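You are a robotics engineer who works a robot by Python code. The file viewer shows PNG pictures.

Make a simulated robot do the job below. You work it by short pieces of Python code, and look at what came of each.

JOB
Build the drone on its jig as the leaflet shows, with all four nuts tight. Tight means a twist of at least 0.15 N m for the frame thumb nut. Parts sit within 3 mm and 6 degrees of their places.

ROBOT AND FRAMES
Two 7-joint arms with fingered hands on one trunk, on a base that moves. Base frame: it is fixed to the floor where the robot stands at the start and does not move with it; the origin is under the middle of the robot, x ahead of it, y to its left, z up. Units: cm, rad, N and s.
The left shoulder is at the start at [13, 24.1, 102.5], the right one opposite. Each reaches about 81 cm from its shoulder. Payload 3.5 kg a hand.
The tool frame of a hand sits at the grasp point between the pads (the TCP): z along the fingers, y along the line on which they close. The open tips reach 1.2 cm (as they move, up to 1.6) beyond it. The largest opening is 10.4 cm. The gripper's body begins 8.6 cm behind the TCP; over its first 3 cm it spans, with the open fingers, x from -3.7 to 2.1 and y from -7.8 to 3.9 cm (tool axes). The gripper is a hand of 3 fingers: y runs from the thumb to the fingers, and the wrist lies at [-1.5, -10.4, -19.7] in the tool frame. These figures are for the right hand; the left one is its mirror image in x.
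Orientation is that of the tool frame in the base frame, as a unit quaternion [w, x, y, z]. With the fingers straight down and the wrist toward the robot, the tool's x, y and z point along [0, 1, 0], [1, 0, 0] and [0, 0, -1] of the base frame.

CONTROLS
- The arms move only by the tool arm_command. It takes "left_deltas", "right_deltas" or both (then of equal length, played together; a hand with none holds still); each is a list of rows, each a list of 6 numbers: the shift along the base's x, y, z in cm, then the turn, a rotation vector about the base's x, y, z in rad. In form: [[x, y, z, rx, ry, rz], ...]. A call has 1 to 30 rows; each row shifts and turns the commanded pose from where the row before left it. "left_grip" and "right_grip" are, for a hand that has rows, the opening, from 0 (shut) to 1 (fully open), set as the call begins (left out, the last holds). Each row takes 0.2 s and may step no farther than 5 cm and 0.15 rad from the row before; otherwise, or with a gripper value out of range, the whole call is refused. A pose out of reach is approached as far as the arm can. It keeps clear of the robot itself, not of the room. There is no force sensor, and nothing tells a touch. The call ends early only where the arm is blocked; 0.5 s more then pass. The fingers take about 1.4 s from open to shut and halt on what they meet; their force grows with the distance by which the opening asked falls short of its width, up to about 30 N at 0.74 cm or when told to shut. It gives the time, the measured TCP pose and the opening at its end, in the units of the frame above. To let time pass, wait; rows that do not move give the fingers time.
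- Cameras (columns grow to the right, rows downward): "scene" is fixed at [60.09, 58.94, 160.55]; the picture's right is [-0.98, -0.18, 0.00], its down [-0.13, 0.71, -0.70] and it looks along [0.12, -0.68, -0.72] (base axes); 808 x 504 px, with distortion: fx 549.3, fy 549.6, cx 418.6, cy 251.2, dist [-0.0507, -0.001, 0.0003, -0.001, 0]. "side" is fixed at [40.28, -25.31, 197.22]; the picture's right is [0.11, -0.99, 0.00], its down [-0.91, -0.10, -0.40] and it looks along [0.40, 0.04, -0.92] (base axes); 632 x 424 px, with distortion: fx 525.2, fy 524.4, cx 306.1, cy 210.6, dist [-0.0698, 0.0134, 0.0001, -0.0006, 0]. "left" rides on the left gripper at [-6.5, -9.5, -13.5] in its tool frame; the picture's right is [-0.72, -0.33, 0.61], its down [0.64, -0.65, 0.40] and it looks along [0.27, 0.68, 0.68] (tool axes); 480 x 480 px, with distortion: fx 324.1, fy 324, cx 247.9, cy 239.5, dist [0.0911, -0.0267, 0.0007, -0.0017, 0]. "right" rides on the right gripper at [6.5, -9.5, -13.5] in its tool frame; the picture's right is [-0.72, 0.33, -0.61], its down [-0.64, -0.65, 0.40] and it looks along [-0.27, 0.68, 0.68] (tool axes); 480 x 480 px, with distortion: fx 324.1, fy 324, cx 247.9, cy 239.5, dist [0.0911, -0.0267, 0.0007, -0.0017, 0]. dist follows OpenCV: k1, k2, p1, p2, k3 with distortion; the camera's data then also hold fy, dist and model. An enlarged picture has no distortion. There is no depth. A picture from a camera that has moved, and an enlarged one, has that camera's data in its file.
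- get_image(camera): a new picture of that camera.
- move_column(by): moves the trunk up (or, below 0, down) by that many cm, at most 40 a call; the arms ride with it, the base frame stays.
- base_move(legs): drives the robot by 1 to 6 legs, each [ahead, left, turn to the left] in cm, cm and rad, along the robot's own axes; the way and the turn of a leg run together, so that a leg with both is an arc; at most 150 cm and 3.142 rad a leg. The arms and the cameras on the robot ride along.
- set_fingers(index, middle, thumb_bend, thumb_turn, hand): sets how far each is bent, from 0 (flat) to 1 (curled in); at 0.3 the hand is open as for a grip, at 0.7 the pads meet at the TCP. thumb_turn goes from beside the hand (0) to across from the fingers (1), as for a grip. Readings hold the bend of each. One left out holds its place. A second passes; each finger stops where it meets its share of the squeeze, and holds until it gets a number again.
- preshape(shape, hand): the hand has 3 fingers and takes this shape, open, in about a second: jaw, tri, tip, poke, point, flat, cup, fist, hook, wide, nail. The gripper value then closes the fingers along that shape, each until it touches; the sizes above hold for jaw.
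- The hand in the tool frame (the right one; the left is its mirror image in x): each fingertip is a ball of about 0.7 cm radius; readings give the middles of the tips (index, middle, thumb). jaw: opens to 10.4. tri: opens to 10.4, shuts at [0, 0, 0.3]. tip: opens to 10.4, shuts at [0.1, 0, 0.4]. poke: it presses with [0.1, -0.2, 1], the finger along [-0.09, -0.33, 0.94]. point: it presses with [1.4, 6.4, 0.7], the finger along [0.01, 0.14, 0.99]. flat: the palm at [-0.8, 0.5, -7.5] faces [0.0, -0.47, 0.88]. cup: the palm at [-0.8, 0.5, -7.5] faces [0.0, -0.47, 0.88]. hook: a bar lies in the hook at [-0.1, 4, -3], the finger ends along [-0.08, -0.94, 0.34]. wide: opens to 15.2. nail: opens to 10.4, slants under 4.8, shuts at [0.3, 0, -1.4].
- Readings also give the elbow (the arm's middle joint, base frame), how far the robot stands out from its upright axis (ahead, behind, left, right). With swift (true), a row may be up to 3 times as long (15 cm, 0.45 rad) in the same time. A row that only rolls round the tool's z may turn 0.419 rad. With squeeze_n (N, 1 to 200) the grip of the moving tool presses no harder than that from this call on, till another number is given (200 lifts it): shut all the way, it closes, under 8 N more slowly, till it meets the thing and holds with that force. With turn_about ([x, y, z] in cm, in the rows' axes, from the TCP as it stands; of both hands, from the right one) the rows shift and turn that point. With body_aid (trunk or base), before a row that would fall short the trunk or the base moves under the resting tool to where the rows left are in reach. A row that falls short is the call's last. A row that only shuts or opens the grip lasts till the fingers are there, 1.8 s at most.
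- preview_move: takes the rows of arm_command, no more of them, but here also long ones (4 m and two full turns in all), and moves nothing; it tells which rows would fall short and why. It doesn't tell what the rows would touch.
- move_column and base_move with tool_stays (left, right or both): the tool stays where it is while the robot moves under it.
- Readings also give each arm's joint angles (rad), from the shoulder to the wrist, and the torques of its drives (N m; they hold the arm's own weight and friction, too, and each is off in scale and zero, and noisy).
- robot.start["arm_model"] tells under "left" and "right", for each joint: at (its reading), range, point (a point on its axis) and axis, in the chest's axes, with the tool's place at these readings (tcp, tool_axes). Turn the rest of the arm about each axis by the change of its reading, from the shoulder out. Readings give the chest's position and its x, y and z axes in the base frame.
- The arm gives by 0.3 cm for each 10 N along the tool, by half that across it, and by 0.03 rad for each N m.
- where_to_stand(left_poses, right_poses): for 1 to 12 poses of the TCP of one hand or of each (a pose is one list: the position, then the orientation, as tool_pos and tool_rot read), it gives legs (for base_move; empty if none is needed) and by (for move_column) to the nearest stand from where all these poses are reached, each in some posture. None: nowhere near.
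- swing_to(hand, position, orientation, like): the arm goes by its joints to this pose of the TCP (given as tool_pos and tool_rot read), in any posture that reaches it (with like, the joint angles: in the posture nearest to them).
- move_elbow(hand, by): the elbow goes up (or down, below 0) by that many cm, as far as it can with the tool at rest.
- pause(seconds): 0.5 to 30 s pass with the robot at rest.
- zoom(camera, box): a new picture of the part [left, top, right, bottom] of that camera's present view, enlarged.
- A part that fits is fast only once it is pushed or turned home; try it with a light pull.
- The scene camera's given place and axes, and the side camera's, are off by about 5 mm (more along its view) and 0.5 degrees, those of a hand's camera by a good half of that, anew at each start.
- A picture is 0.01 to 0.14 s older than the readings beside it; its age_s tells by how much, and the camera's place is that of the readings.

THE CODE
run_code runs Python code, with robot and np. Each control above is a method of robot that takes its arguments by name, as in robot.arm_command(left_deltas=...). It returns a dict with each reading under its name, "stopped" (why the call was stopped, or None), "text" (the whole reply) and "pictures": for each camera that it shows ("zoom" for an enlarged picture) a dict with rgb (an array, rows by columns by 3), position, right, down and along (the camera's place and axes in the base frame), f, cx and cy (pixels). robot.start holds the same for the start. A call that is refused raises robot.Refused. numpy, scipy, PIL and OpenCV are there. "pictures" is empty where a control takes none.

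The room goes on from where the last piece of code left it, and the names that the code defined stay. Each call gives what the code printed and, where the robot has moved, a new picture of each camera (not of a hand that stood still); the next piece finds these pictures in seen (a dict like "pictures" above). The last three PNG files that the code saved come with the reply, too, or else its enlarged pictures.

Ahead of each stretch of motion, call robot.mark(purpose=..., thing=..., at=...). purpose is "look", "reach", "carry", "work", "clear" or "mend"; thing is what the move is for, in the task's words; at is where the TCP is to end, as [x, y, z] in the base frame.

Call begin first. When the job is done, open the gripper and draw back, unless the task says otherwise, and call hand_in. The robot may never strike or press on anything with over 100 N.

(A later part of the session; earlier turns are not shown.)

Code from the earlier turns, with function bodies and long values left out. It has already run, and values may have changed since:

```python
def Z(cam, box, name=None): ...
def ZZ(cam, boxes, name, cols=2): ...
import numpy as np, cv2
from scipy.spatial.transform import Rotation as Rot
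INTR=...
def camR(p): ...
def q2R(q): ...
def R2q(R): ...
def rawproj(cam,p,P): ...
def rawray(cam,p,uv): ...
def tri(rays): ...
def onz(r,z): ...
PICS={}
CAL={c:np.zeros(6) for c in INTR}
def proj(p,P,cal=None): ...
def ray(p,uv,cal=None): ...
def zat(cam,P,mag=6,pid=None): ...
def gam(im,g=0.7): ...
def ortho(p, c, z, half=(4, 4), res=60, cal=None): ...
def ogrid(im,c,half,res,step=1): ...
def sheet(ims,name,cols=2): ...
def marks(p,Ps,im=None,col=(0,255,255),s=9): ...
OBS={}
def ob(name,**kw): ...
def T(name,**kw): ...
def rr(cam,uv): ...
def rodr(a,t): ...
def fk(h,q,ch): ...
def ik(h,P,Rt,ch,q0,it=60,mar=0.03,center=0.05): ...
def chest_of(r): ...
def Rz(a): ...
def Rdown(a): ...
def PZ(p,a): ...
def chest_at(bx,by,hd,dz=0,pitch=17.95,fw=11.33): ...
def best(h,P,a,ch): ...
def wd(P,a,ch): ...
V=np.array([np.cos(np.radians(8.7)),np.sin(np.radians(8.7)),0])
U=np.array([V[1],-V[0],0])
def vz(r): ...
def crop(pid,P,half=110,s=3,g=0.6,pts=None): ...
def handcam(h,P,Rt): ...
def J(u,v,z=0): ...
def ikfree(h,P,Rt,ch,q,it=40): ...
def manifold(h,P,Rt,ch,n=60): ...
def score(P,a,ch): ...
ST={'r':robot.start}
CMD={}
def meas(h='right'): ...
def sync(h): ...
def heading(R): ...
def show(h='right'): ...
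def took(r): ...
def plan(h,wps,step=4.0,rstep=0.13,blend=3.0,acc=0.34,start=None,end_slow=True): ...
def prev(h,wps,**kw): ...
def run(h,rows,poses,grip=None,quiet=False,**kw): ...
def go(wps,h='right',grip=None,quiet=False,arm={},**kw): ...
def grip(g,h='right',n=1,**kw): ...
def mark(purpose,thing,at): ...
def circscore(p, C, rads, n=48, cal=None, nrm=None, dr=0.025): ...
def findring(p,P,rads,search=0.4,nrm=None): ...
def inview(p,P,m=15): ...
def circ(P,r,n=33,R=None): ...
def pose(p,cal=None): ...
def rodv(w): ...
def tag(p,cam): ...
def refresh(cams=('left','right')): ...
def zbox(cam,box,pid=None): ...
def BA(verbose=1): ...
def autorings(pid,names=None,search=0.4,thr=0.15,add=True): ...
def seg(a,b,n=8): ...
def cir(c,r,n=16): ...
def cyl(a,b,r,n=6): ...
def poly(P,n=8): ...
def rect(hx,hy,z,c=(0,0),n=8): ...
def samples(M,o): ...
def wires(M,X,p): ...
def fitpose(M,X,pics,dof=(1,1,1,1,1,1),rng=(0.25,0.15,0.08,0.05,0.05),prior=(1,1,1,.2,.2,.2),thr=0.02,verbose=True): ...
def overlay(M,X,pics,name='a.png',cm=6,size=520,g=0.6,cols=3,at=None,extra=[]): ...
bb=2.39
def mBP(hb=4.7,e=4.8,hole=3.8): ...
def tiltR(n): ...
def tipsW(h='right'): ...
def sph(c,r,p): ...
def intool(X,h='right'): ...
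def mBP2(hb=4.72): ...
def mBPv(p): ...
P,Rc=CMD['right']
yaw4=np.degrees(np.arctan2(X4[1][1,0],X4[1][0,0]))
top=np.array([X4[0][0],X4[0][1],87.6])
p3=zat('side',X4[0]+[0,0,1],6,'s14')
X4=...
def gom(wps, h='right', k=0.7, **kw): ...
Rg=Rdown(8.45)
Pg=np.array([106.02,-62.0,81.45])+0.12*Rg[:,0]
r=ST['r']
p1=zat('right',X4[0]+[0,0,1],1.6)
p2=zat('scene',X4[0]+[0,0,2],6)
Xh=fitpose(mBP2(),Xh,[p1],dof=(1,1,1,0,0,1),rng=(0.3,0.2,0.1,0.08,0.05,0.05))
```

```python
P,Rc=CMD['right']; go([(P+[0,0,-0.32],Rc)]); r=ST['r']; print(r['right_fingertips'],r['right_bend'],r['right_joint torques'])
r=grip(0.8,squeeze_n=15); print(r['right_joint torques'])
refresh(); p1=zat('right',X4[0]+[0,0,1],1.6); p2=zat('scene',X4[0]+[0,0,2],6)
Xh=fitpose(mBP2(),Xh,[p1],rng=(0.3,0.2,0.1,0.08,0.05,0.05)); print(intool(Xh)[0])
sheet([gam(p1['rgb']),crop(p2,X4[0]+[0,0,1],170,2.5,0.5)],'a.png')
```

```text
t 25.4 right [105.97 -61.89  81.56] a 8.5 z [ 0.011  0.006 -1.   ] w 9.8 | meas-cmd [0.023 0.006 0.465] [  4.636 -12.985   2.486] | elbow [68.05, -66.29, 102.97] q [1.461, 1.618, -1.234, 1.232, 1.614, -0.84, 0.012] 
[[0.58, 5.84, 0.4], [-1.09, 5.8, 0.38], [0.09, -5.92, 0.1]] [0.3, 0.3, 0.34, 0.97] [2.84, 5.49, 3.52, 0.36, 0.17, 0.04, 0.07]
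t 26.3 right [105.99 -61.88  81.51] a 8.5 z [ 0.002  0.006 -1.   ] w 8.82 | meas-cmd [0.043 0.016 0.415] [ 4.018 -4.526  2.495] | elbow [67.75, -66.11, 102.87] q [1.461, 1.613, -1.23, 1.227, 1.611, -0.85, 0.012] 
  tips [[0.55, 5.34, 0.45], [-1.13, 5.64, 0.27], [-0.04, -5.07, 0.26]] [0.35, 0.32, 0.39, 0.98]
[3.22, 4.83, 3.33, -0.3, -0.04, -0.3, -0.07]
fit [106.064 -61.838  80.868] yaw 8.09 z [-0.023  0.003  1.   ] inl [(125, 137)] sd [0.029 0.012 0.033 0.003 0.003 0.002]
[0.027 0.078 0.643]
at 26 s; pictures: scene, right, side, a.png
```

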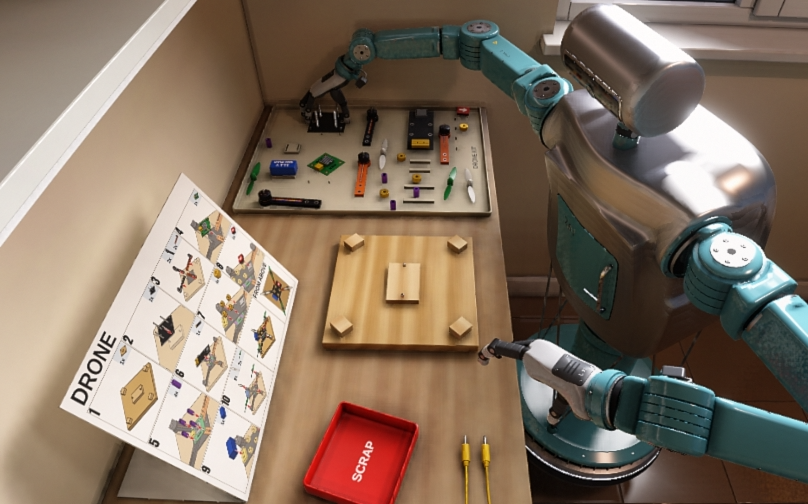

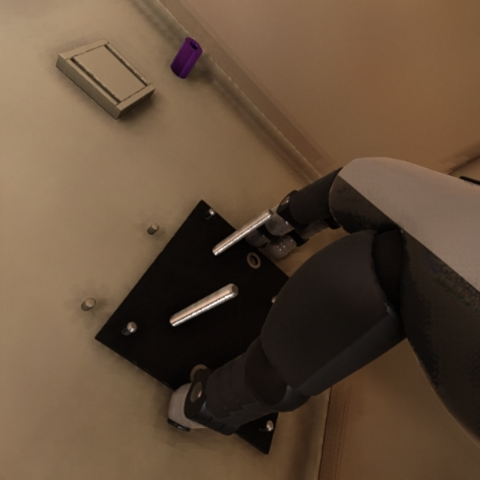

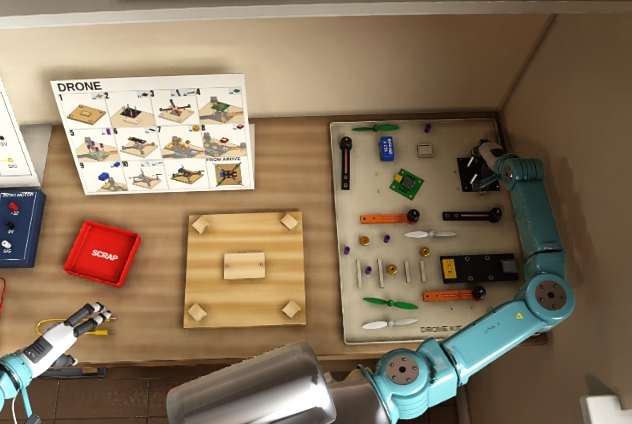

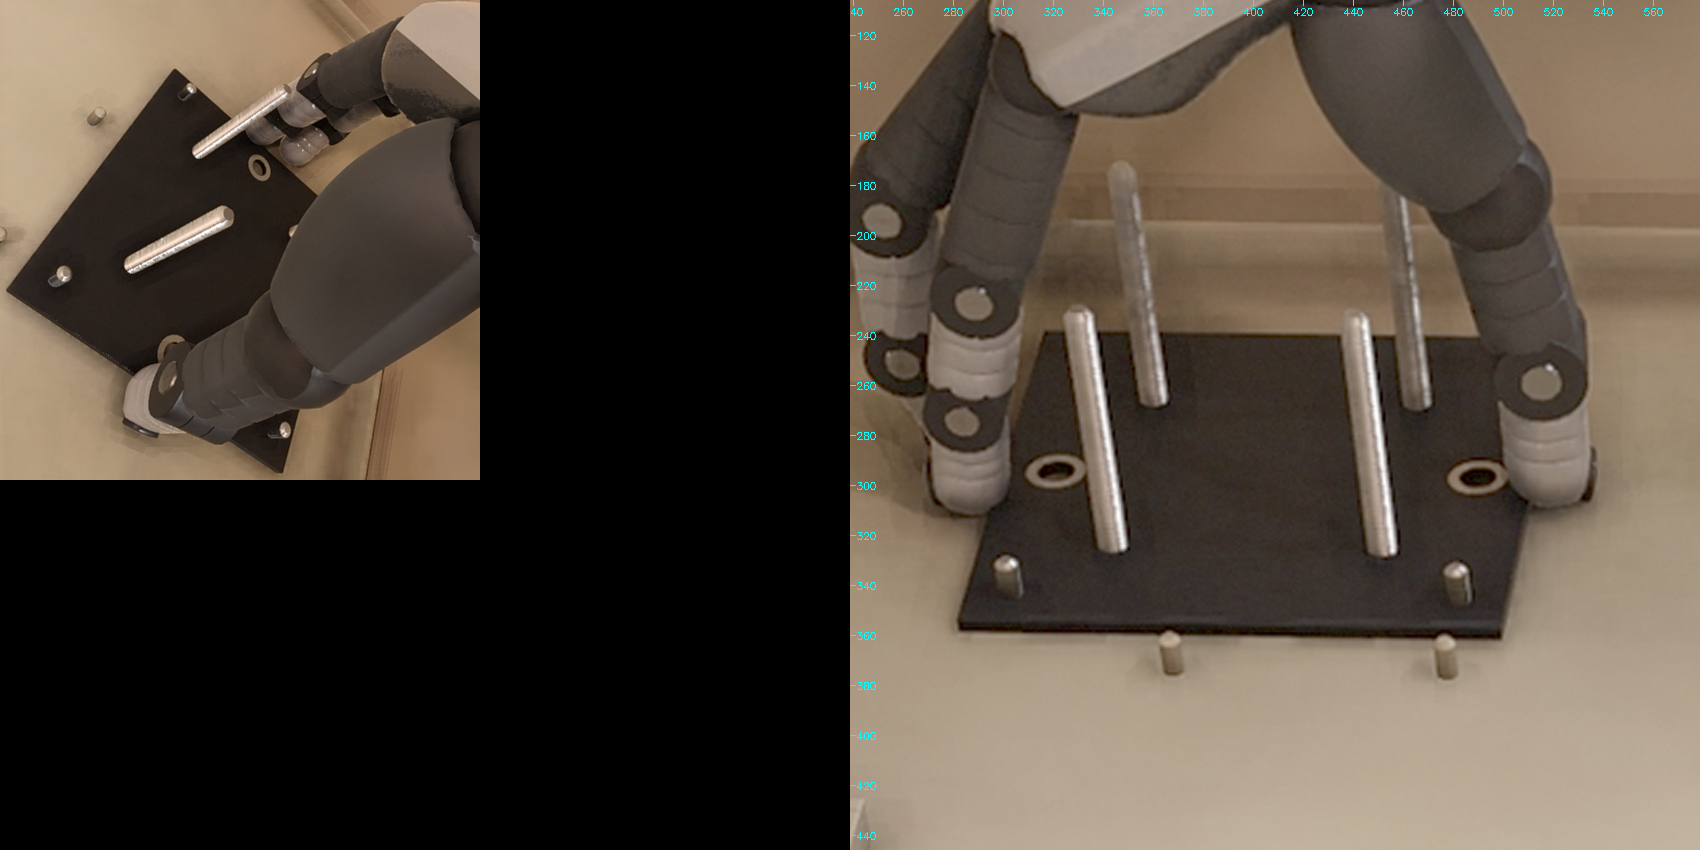

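```python
P,Rc=CMD['right']; mark('carry','base plate',J(0,0,1)); go([(P+[0,0,1.7],Rc)],step=0.8); r=ST['r']; print(r['right_fingertips'],r['right_bend'],r['right_joint torques'])
refresh(); p1=zat('right',X4[0]+[0,0,2],1.6); p2=zat('scene',X4[0]+[0,0,2],6)
sheet([gam(p1['rgb']),crop(p2,X4[0]+[0,0,1],170,2.5,0.5)],'a.png')
```

```text
t 27.5 right [105.97 -61.99  82.8 ] a 8.4 z [-0.002  0.004 -1.   ] w 8.25 | meas-cmd [ 0.023 -0.094  0.005] [ 2.3   -0.398  1.194] | elbow [68.17, -66.62, 103.24] q [1.478, 1.616, -1.199, 1.229, 1.593, -0.904, 0.012] 
[[0.66, 4.94, 0.39], [-1.1, 4.88, 0.44], [-0.05, -4.85, 0.41]] [0.38, 0.38, 0.39, 0.99] [5.24, 5.85, 5.8, 0.09, 0.06, 0.58, 0.07]
at 28 s; pictures: scene, right, side, a.png
```

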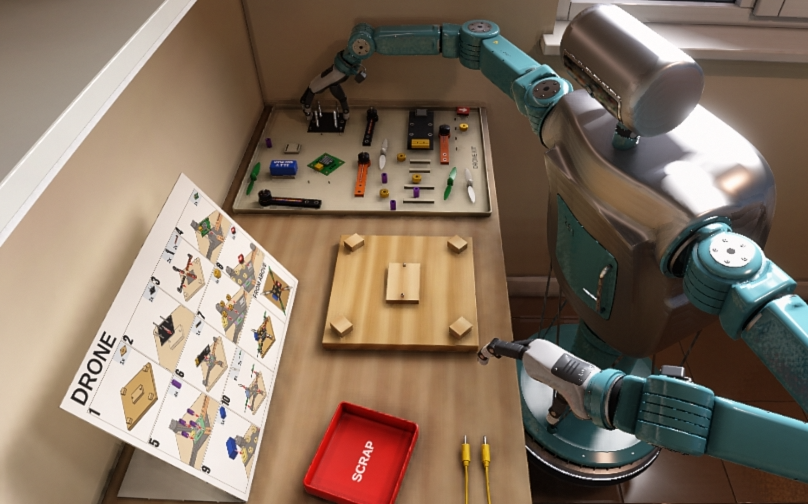

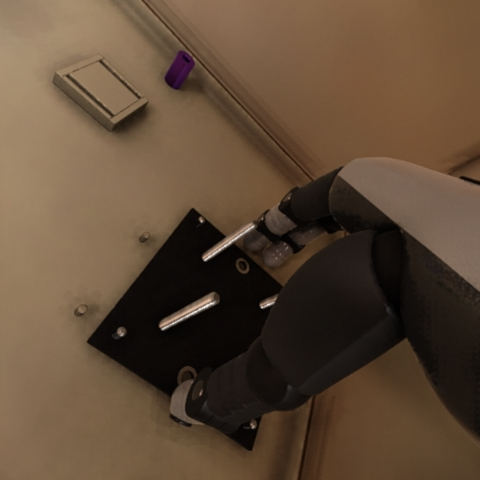

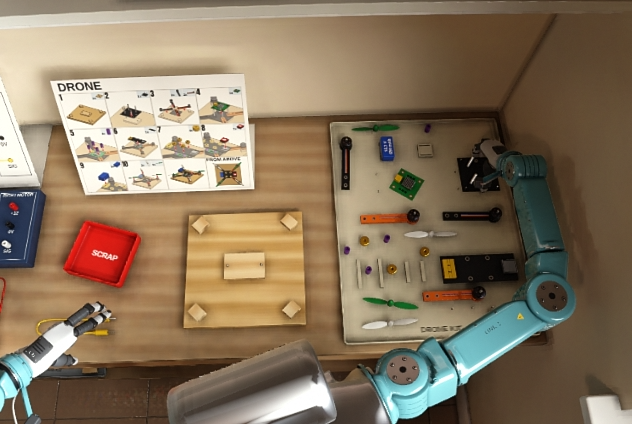

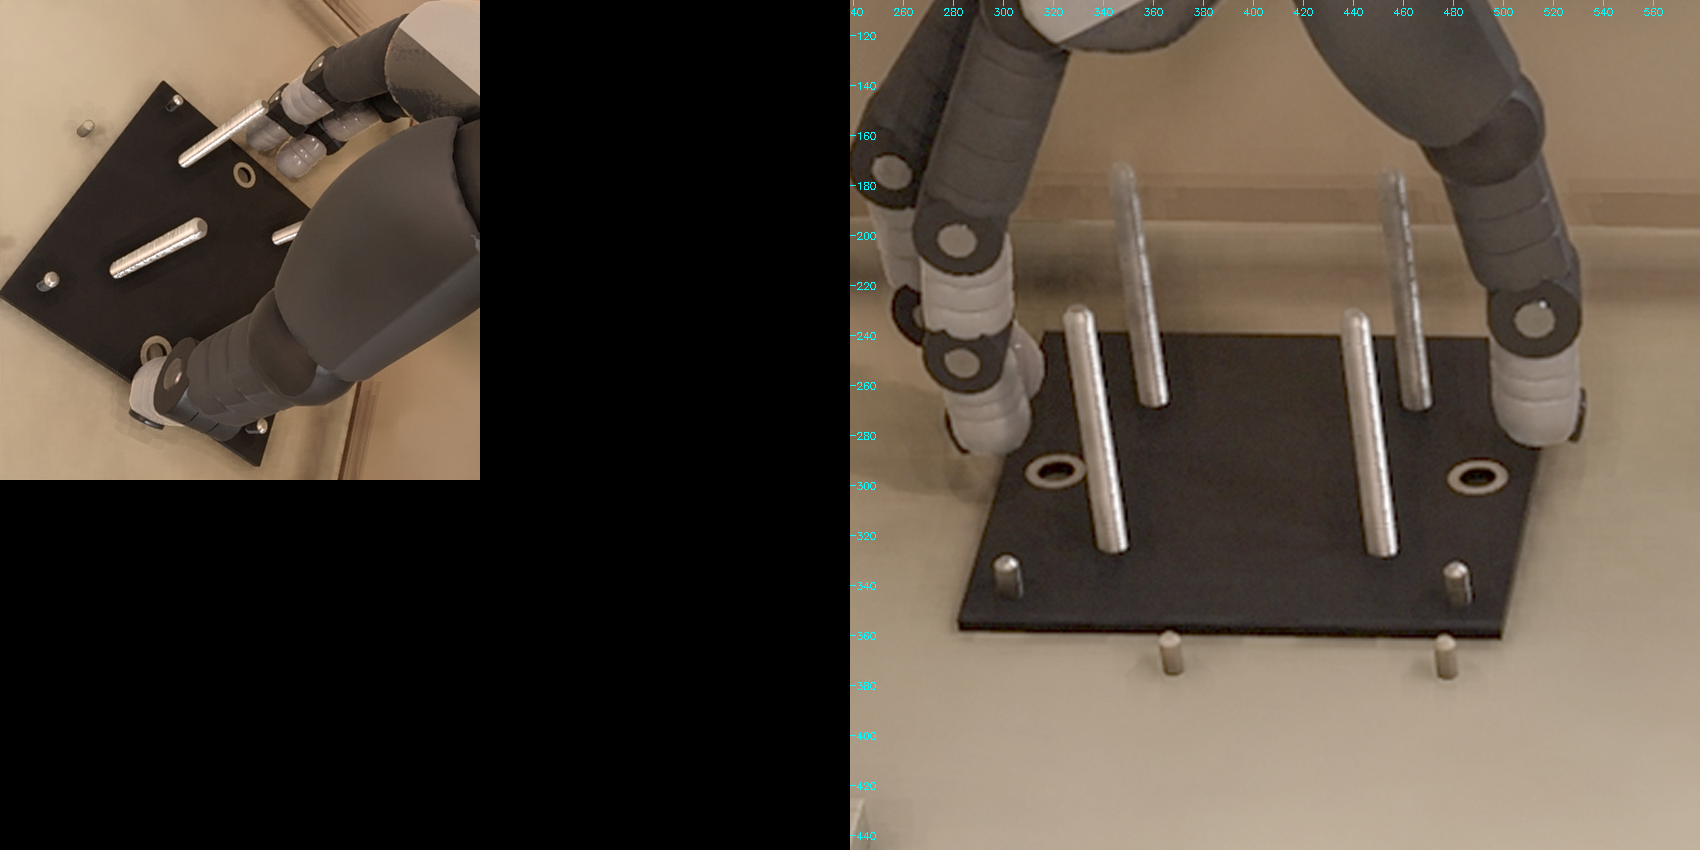

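```python
refresh(); p1=zat('right',X4[0]+[0,0,2],1.6); p2=zat('scene',X4[0]+[0,0,2],6); p3=zat('side',X4[0]+[0,0,1],6)
X5=fitpose(mBP2(),(np.array([106.2,-62.0,80.75]),Rz(8.3)),[p2,p3],dof=(1,1,1,0,0,1),rng=(0.3,0.2,0.1,0.08,0.05,0.05))
Xh=fitpose(mBP2(),X5,[p1],dof=(1,1,1,0,0,1),rng=(0.3,0.2,0.1,0.08,0.05,0.05))
for uv in [(200,95),(300,187),(305,440),(310,410)]:
    P=onz(rr('right',uv),80.1); print(uv,P,P@U,P@V)
def Rtilt(a,t): 
    R=Rdown(a); return R@Rot.from_euler('y',t,degrees=True).as_matrix()
yaw5=np.degrees(np.arctan2(Xh[1][1,0],Xh[1][0,0]))
Rg=Rtilt(yaw5+45,-55); print(Rg)
fd=Rg[:,2]*[1,1,0]; fd/=np.linalg.norm(fd)
Pg=np.array([*((X5[0]+Xh[0])/2)[:2],80.75+2.3])+0.5*fd; print(Pg,'wrist',Pg+Rg@[-1.5,-10.4,-19.7],'cam',Pg+Rg@[6.5,-9.5,-13.5])
P,Rc=CMD['right']
W=[(P+[0,0,6],Rc),(Pg+[0,0,7],Rg),(Pg+[0,0,3],Rg)]
prev('right',W+[(Pg,Rg)])
Rp=Rz(90)@Rg; Pp=np.array([75,-7.7,85.9])+Rz(90)@fd*0.5
prev('right',W+[(Pg,Rg),(Pg+[0,0,8],Rg),(Pp+[0,0,5],Rp),(Pp,Rp)])
ch=chest_of(ST['r'])
for nm,(P_,R_) in {'pick':(Pg,Rg),'place':(Pp,Rp)}.items():
    M=[m for m in manifold('right',P_,R_,ch) if m[0]>0.05]; M.sort(key=lambda m:m[3][2])
    print(nm); [print('  ',round(m[0],2),m[1],m[2].round(2),m[3].round(1),round(m[3]@U,1)) for m in M[::max(1,len(M)//10)]]
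```

```text
fit [106.253 -62.069  80.771] yaw 8.37 z [0. 0. 1.] inl [(207, 216), (151, 162)] sd [0.008 0.01  0.012 0.002]
fit [106.329 -61.895  80.734] yaw 8.36 z [0. 0. 1.] inl [(159, 166)] sd [0.019 0.009 0.027 0.002]
(200, 95) [119.96  -50.191  80.1  ] 67.75826504616494 110.9876254776104
(300, 187) [122.774 -61.537  80.1  ] 79.40016826308553 112.05323617837163
(305, 440) [105.056 -70.767  80.1  ] 85.84398119956847 93.14298193333417
(310, 410) [106.679 -70.488  80.1  ] 85.81287613867487 94.78906632754588
[[-0.46   0.597  0.657]
 [ 0.342  0.802 -0.489]
 [-0.819  0.    -0.574]]
[106.692 -62.28   83.05 ] wrist [ 88.228 -61.507  95.578] cam [ 89.158 -61.078  85.469]
15 rows: every row is in reach
34 rows: every row is in reach
pick
   0.05 1 [ 2.92  2.06 -2.37  1.68 -2.25  0.71  2.28] [ 61.2 -67.4  90.9] 75.8
   0.31 3 [ 2.61  1.94 -2.26  1.68  0.89 -0.57 -0.67] [ 61.2 -68.9  95.3] 77.4
   0.3 7 [ 2.18  1.85 -2.01  1.68 -2.32  0.44  2.71] [ 61.7 -69.5  99.7] 78.0
   0.75 2 [ 1.74  1.82 -1.69  1.68  0.7  -0.35 -0.19] [ 62.4 -69.4 102.9] 78.0
   0.1 5 [ 1.11  1.84 -1.24  1.68 -2.76  0.26 -2.85] [ 63.6 -68.5 106.9] 77.4
   0.68 2 [ 0.73  1.89 -0.99  1.68 -0.03 -0.23  0.83] [ 64.8 -67.3 109.8] 76.3
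   0.18 5 [ 0.43  1.97 -0.84  1.68  2.69  0.27 -1.75] [ 66.3 -65.5 112.5] 74.8
   0.53 2 [ 0.26  2.04 -0.78  1.68 -0.66 -0.33  1.69] [ 67.5 -63.9 114.2] 73.3
   0.38 2 [-0.01  2.19 -0.75  1.68  2.29  0.48 -1.04] [ 70.2 -59.8 116.9] 69.7
   0.08 2 [-0.44  2.48 -0.84  1.68  2.28  0.83 -0.56] [ 75.6 -50.  117.8] 60.8
place
   0.18 6 [ 0.65 -0.05 -0.02  2.31  0.92 -1.82 -1.63] [ 61.  -33.3  75.2] 42.2
   0.09 6 [ 0.66 -0.17  0.05  2.31 -2.29  1.92  1.42] [ 59.2 -30.5  75.5] 39.1
   0.2 4 [ 0.73  0.43 -0.3   2.31  1.12 -1.37 -1.36] [ 68.8 -44.4  78.3] 54.3
   0.2 4 [ 0.83  0.65 -0.48  2.31 -1.97  1.14  1.89] [ 72.3 -48.6  82.4] 58.9
   0.2 4 [ 1.09  0.89 -0.82  2.31  1.21 -0.84 -1.11] [ 75.8 -52.2  89.3] 63.1
   0.2 4 [ 1.31  0.99 -1.08  2.31 -1.93  0.68  2.12] [ 77.3 -53.2  93.5] 64.3
   0.2 4 [ 1.66  1.04 -1.49  2.31  1.16 -0.49 -0.88] [ 78.4 -53.5  99. ] 64.7
   0.2 4 [ 1.9   1.04 -1.75  2.31 -2.05  0.38  2.39] [ 78.8 -53.2 102.3] 64.5
   0.2 4 [ 2.23  0.97 -2.14  2.31  0.74 -0.21 -0.31] [ 78.8 -51.9 107.7] 63.2
   0.2 4 [ 2.37  0.9  -2.31  2.31  0.23 -0.15  0.25] [ 78.6 -50.7 110.5] 62.0
   0.12 3 [ 2.49  0.83 -2.45  2.31 -0.44 -0.17  0.96] [ 78.1 -49.4 113.1] 60.6
at 28 s; pictures: scene, side, 197_zoom.png, 198_zoom.png, 199_zoom.png
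```

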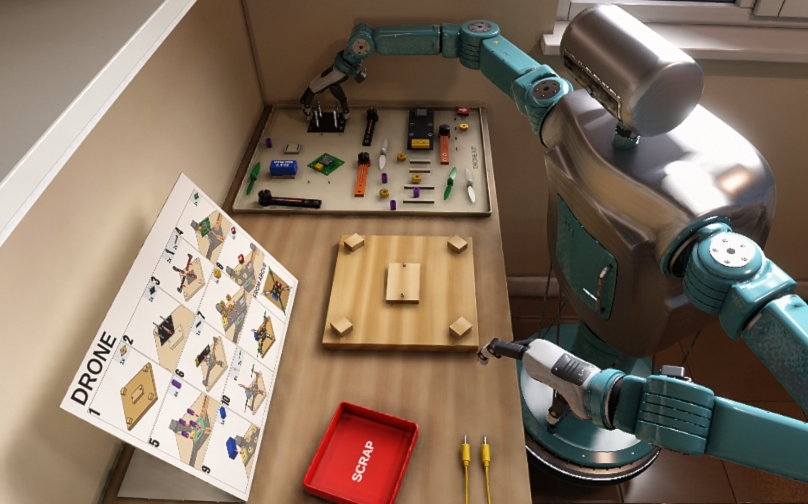

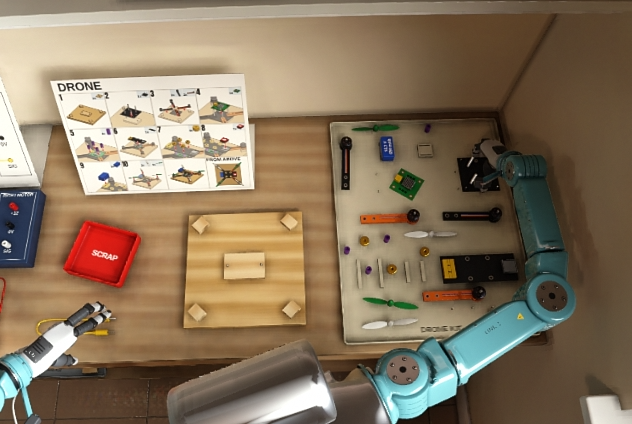

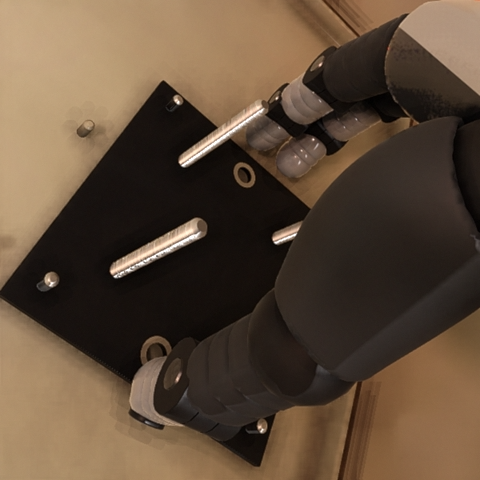

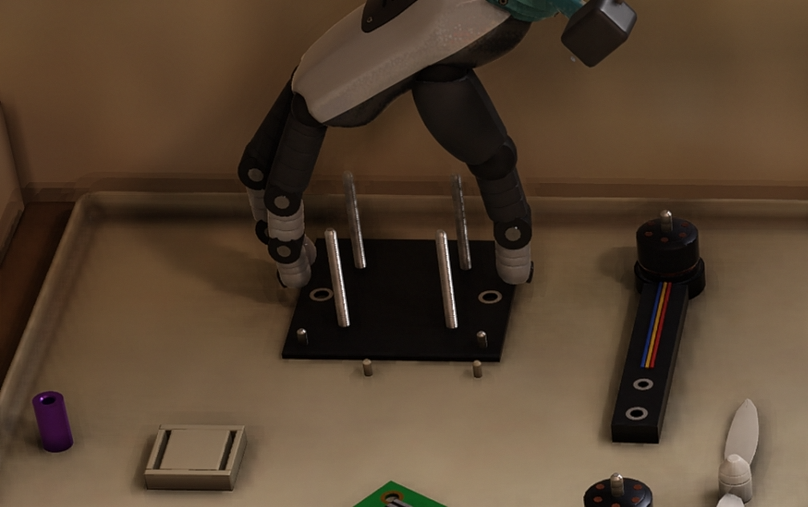

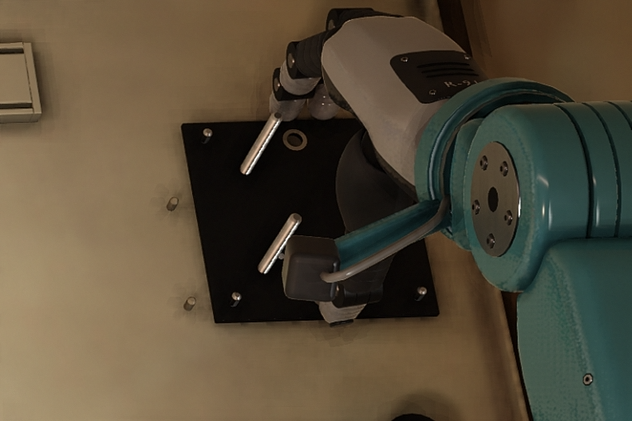

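```python
mark('mend','base plate',Pg)
r=took(robot.move_elbow(hand='right',by=8)); show()
P,Rc=CMD['right']
W=[(P+[0,0,5.5],Rc),(Pg+[0,0,7],Rg),(Pg+[0,0,4.5],Rg)]
prev('right',W)
rows,poses=plan('right',W)
run('right',rows[:9],poses[:10],grip=1.0); e=np.array(ST['r']['right_elbow']); print(e@U)
if e@U<76.5:
    run('right',rows[9:],poses[9:]); e=np.array(ST['r']['right_elbow']); print(e@U,ST['r']['right_fingertips'])
```

```text
t 29.9 right [105.99 -61.95  82.78] a 8.4 z [-0.002  0.004 -1.   ] w 8.25 | meas-cmd [ 0.043 -0.054 -0.015] [ 2.3   -0.398  1.194] | elbow [69.19, -63.88, 111.11] q [0.166, 1.899, -0.38, 1.229, 2.183, -0.576, -0.145] 
14 rows: every row is in reach
t 32.2 right [106.58 -62.18  89.53] a 38.7 z [ 0.424 -0.421 -0.802] w 9.91 | meas-cmd [ 0.14  -0.03   0.074] [0.843 2.814 5.23 ] | elbow [66.72, -60.86, 119.32] q [0.236, 2.243, -0.698, 1.597, 1.843, -0.019, -0.255] 
70.25185987807095
t 33.5 right [106.72 -62.18  87.4 ] a 53.4 z [ 0.658 -0.488 -0.574] w 9.91 | meas-cmd [ 0.028  0.1   -0.15 ] [-0.299  0.692  1.411] | elbow [69.81, -57.01, 120.6] q [-0.012, 2.344, -0.812, 1.71, 2.178, 0.496, -0.803] 
66.91355434842141 [[0.64, 5.94, 0.32], [-1.07, 5.93, 0.43], [0.02, -5.91, 0.17]]
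at 34 s; pictures: scene, right, side
```

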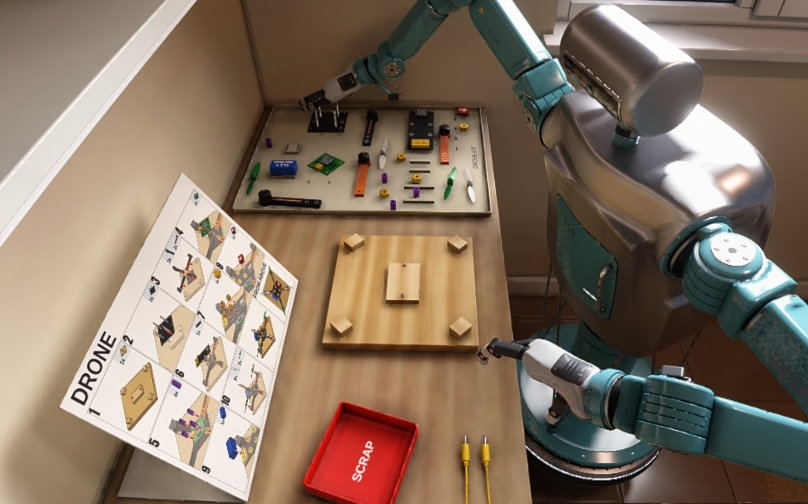

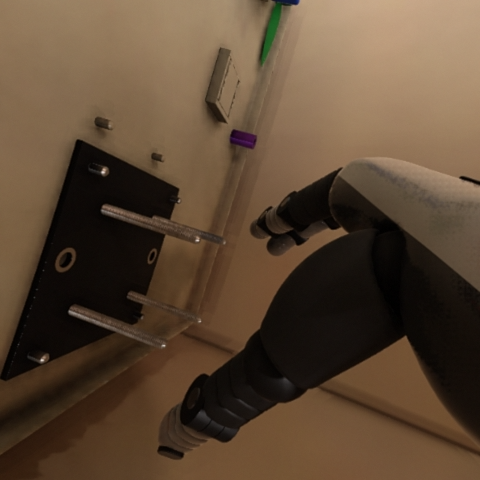

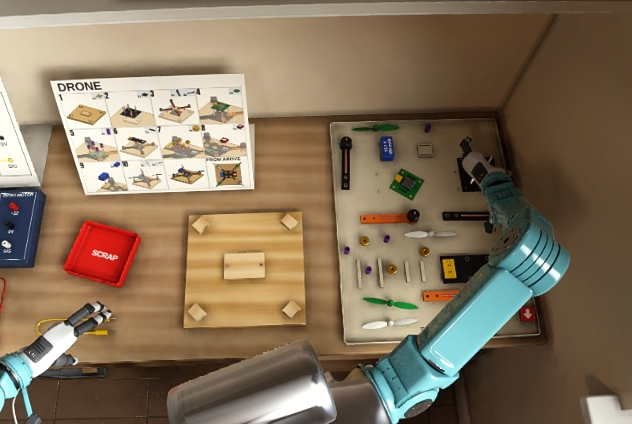

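```python
PICS['r15']=p1; PICS['c15']=p2; PICS['s15']=p3
refresh(); p4=zat('right',X5[0]+[0,0,2],1.7,'r16')
def addmodel(tagn,M,X,pids,ptsl,dof=(1,1,1,0,0,1)):
    for k in pids:
        Xi=fitpose(M,X,[k],dof=dof,rng=(0.3,0.2,0.1,0.08,0.05,0.05),prior=(.3,.3,.3,.02,.02,.02))
        for i,q in enumerate(ptsl):
            P=Xi[0]+Xi[1]@np.array(q,float)
            if inview(PICS[k],P,5): OBS.setdefault('%s%d'%(tagn,i),{})[k]=proj(PICS[k],P)[0]
addmodel('p5_',mBP2(),X5,['r15','r16','c15','s15'],[(3.8,0,0),(-3.8,0,0),(bb,bb,4.7),(-bb,bb,4.7),(-bb,-bb,4.7),(bb,bb,0)])
BA(1)
X5=fitpose(mBP2(),X5,['r15','r16','c15','s15'],rng=(0.2,0.1,0.08,0.05,0.05))
overlay(mBP(),X5,['r15','r16','c15','s15'],cm=7,cols=2)
```

```text
fit [106.33  -61.895  80.734] yaw 8.36 z [0. 0. 1.] inl [(159, 166)] sd [0.019 0.009 0.027 0.002]
fit [106.749 -62.002  80.379] yaw 9.03 z [0. 0. 1.] inl [(131, 161)] sd [0.027 0.007 0.016 0.002]
fit [106.093 -61.655  81.036] yaw 8.45 z [0. 0. 1.] inl [(207, 212)] sd [0.078 0.204 0.133 0.002]
fit [106.109 -61.99   81.046] yaw 8.35 z [0. 0. 1.] inl [(153, 169)] sd [0.129 0.07  0.221 0.002]
scene [-0.247  0.13  -0.344] [9.187 2.662 2.133] sd [0.183 0.184 0.247]
side [ 0.092  0.122 -0.277] [ 1.688  1.651 -3.142] sd [0.248 0.248 0.246]
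left [-0.012  0.001 -0.586] [-4.301  0.113  2.576] sd [0.144 0.131 0.225]
right [ 0.34  -0.017  0.518] [ 0.301 -3.438 -5.332] sd [0.105 0.1   0.172]
left shot [-0.026 -0.003  0.018] [ 0.312 -0.503  0.355] sd 
left shot [ 0.024  0.004 -0.035] [-2.047  0.552  0.682] sd 
right shot [0.024 0.002 0.014] [ 1.251  0.365 -0.275] sd 
right shot [-0.048 -0.025  0.074] [-0.471 -1.065 -0.981] sd 
right shot [-0.062 -0.056 -0.007] [ 1.308 -1.449 -0.716] sd 
right shot [ 0.111  0.043 -0.246] [-2.901  0.787  0.847] sd 
right shot [0.024 0.033 0.084] [ 0.631 -0.032 -0.744] sd 
sd of pedFL [0.123 0.098 0.147] [77.279 -2.641 83.283] [ 90.572 -34.106  81.318]
fit [106.265 -61.923  80.793] yaw 8.48 z [-0.013 -0.003  1.   ] inl [(95, 139), (161, 187), (117, 145), (105, 139)] sd [0.008 0.006 0.007 0.002 0.001 0.001]
at 34 s; pictures: a.png
```

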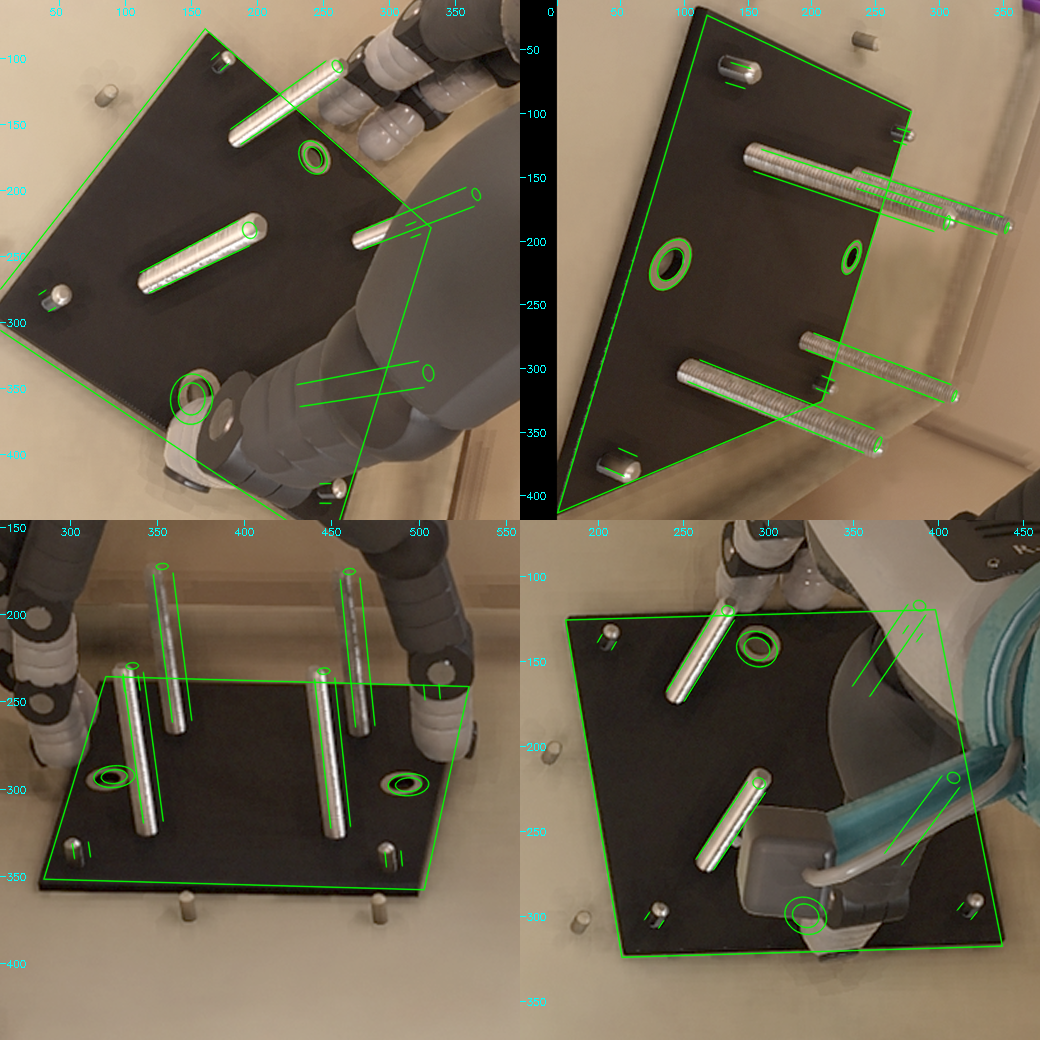

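```python
for n in list(OBS):
    if n.startswith('p5_'): OBS[n].pop('r16',None)
for k in list(CAL):
    if k not in INTR and k==PICS['r16']['shot']: CAL.pop(k)
BA(0)
X5=fitpose(mBP2(),X5,['c15','s15','r15'],rng=(0.3,0.2,0.1,0.08,0.05,0.05))
Xi=fitpose(mBP(),X5,['r16'],rng=(0.3,0.3,0.2,0.2,0.1,0.1,0.08,0.05,0.05))
overlay(mBP(),Xi,['r16'],cm=7,size=900)
```

```text
fit [106.276 -61.93   80.771] yaw 8.43 z [-0.    -0.002  1.   ] inl [(208, 216), (150, 163), (159, 166)] sd [0.007 0.007 0.01  0.002 0.002 0.001]
fit [106.102 -61.845  80.649] yaw 8.48 z [-0.004 -0.004  1.   ] inl [(199, 212)] sd [0.022 0.006 0.012 0.002 0.002 0.002]
at 34 s; pictures: a.png
```

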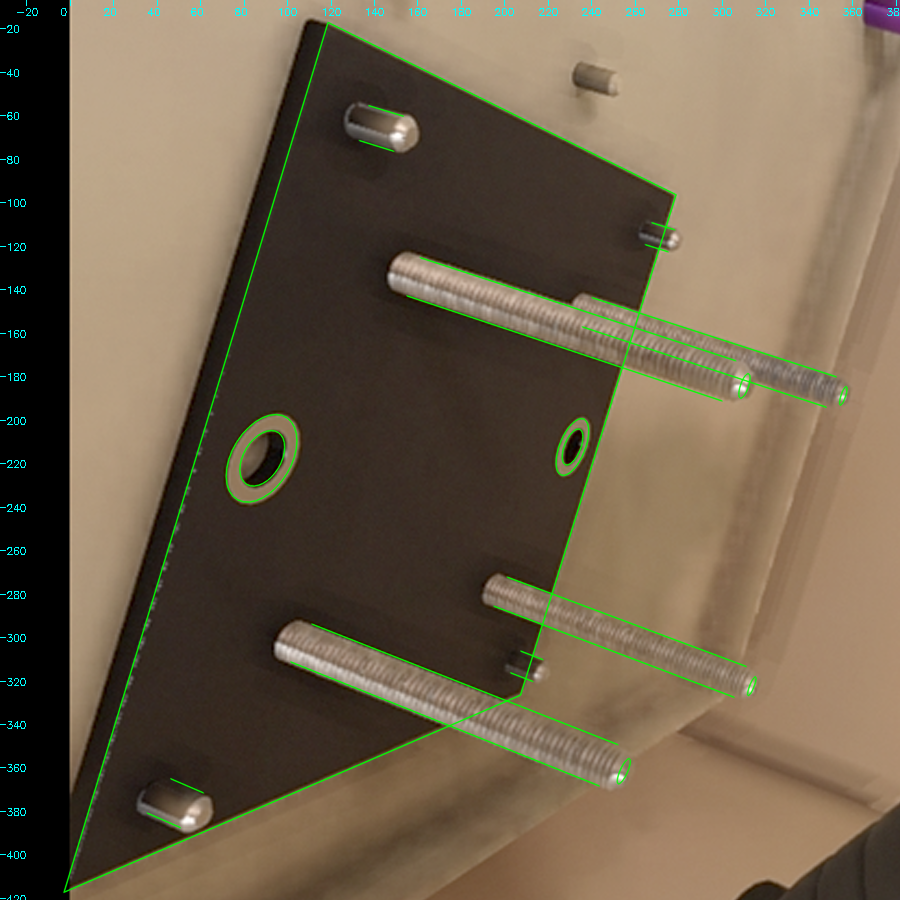

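```python
for i,q in enumerate([(3.8,0,0),(-3.8,0,0),(bb,bb,4.7),(-bb,bb,4.7),(-bb,-bb,4.7),(bb,bb,0)]): OBS['p5_%d'%i]['r16']=proj(PICS['r16'],Xi[0]+Xi[1]@np.array(q,float))[0]
BA(1)
X5=fitpose(mBP2(),X5,['c15','s15','r15','r16'],rng=(0.2,0.1,0.08,0.05,0.05))
Pg=X5[0]+[0,0,2.35]+0.55*fd
mark('reach','base plate',Pg)
gom([(Pg,Rg)],step=2,grip=0.97)
refresh(); p1=zat('right',X5[0]+[0,0,2],1.6); p2=zat('scene',X5[0]+[0,0,2],6)
Xh=fitpose(mBP(),X5,[p1],rng=(0.3,0.2,0.2,0.1,0.1,0.08,0.05,0.05))
c,R=intool(Xh); print([[c+R@np.array([s*bb,s*bb,h]) for h in (1.9,2.65,4.0)] for s in (1,-1)],ST['r']['right_fingertips'])
sheet([gam(p1['rgb']),crop(p2,X5[0]+[0,0,2],200,2,0.5)],'a.png')
```

```text
scene [-0.276  0.215 -0.151] [9.024 3.833 3.557] sd [0.182 0.183 0.236]
side [ 0.047  0.298 -0.062] [ 1.806  1.808 -1.391] sd [0.245 0.254 0.238]
left [ 0.035  0.082 -0.538] [-3.864  0.776  3.625] sd [0.141 0.131 0.221]
right [0.145 0.085 0.548] [ 0.195 -3.303 -4.317] sd [0.098 0.093 0.165]
left shot [-0.025  0.003  0.03 ] [ 0.167 -0.627  0.764] sd 
left shot [ 0.029  0.007 -0.046] [-1.716  0.965  0.633] sd 
right shot [ 0.026 -0.016  0.026] [1.063 0.497 0.181] sd 
right shot [-0.017 -0.007  0.056] [-1.197 -0.439 -0.661] sd 
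right shot [-0.031 -0.037 -0.04 ] [ 0.311 -0.725 -0.501] sd 
right shot [0.018 0.021 0.013] [ 0.101 -0.85  -0.896] sd 
right shot [ 0.021  0.051 -0.038] [-0.206  0.218  0.267] sd 
sd of pedFL [0.121 0.09  0.138] [77.192 -2.632 83.189] [ 90.409 -34.074  81.224]
fit [106.251 -61.975  80.612] yaw 8.45 z [-0.001 -0.002  1.   ] inl [(206, 216), (151, 163), (159, 165), (196, 216)] sd [0.006 0.004 0.006 0.002 0.001 0.001]
t 35.0 right [106.68 -62.31  83.13] a 53.4 z [ 0.658 -0.488 -0.574] w 9.79 | meas-cmd [0.007 0.063 0.063] [-0.508  1.177  2.399] | elbow [71.44, -57.47, 117.95] q [-0.127, 2.267, -0.757, 1.684, 2.251, 0.571, -0.892] 
fit [106.16  -61.905  80.643] yaw 8.47 z [-0.001 -0.004  1.   ] inl [(172, 194)] sd [0.028 0.006 0.009 0.002 0.002 0.002]
[[array([ 0.847,  3.39 , -0.209]), array([ 0.232,  3.387, -0.639]), array([-0.874,  3.381, -1.412])], [array([ 0.867, -3.37 , -0.191]), array([ 0.252, -3.373, -0.621]), array([-0.854, -3.379, -1.394])]] [[0.63, 5.7, 0.38], [-1.05, 5.64, 0.43], [-0.04, -5.77, 0.24]]
at 35 s; pictures: scene, right, side, a.png
```

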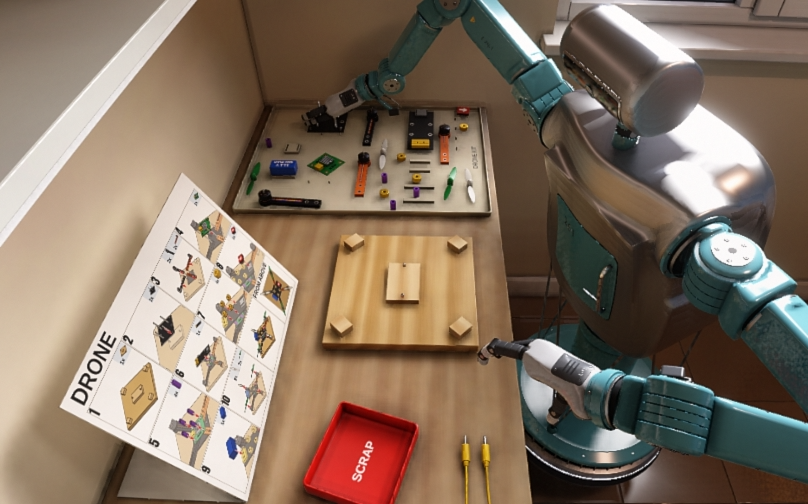

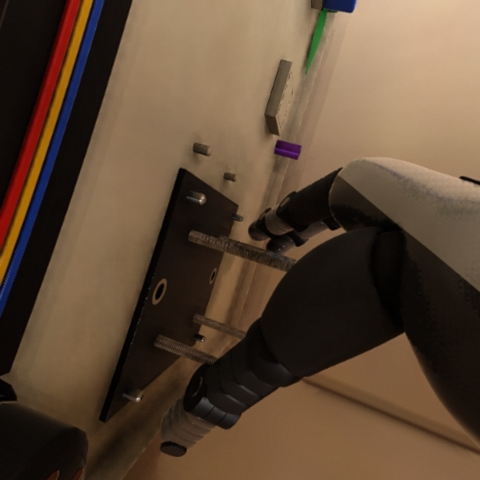

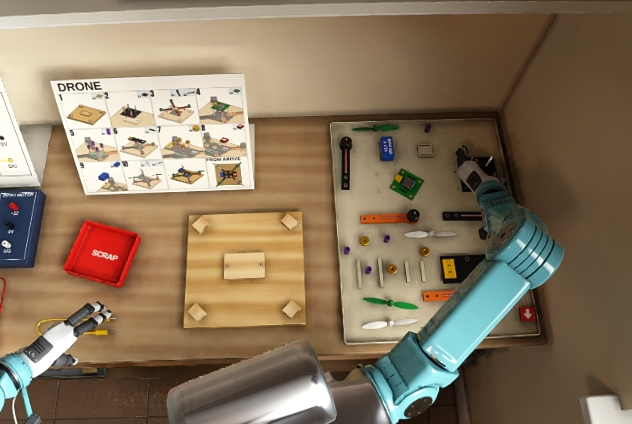

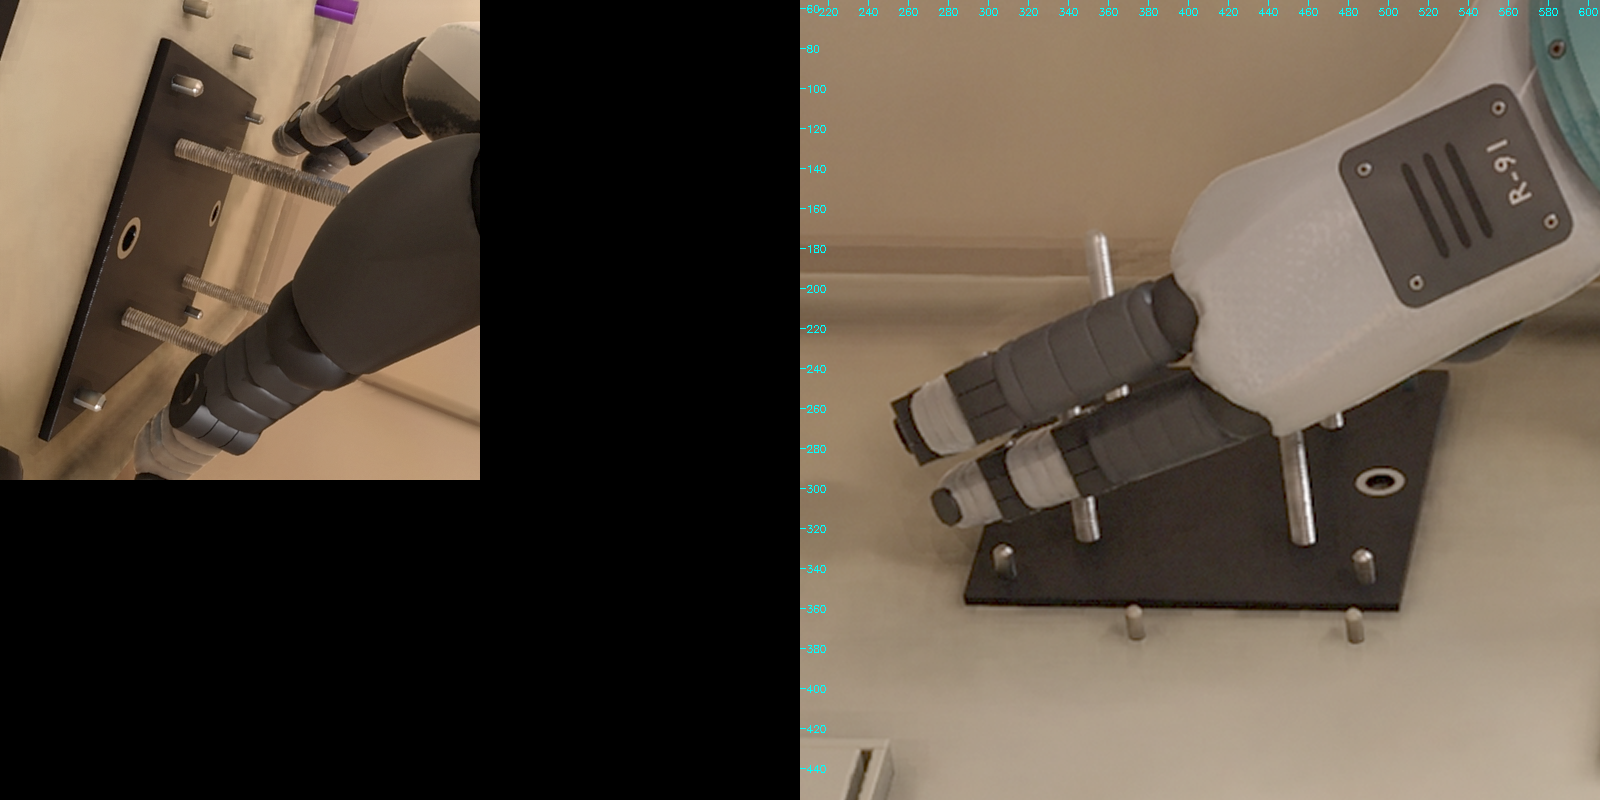

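```python
r=grip(0.42,squeeze_n=10)
refresh(); p1=zat('right',X5[0]+[0,0,2],1.6); p2=zat('scene',X5[0]+[0,0,2],6)
Xh=fitpose(mBP(),Xh,[p1],rng=(0.4,0.3,0.2,0.2,0.1,0.1,0.08,0.05,0.05))
overlay(mBP(),Xh,[p1,p2],cm=7,size=700)
```

```text
t 36.7 right [106.72 -62.28  83.18] a 53.5 z [ 0.659 -0.486 -0.574] w 6.12 | meas-cmd [0.047 0.093 0.113] [ 3.178 -1.915  2.758] | elbow [71.65, -57.7, 117.67] q [-0.127, 2.265, -0.756, 1.681, 2.25, 0.571, -0.89] 
  tips [[0.61, 3.27, 0.44], [-1.03, 2.85, 0.33], [-0.02, -4.16, 0.46]] [0.5, 0.53, 0.42, 0.99]
fit [105.854 -61.838  80.755] yaw 9.28 z [-0.002  0.014  1.   ] inl [(180, 196)] sd [0.026 0.006 0.009 0.002 0.002 0.002]
at 37 s; pictures: scene, right, side, a.png
```

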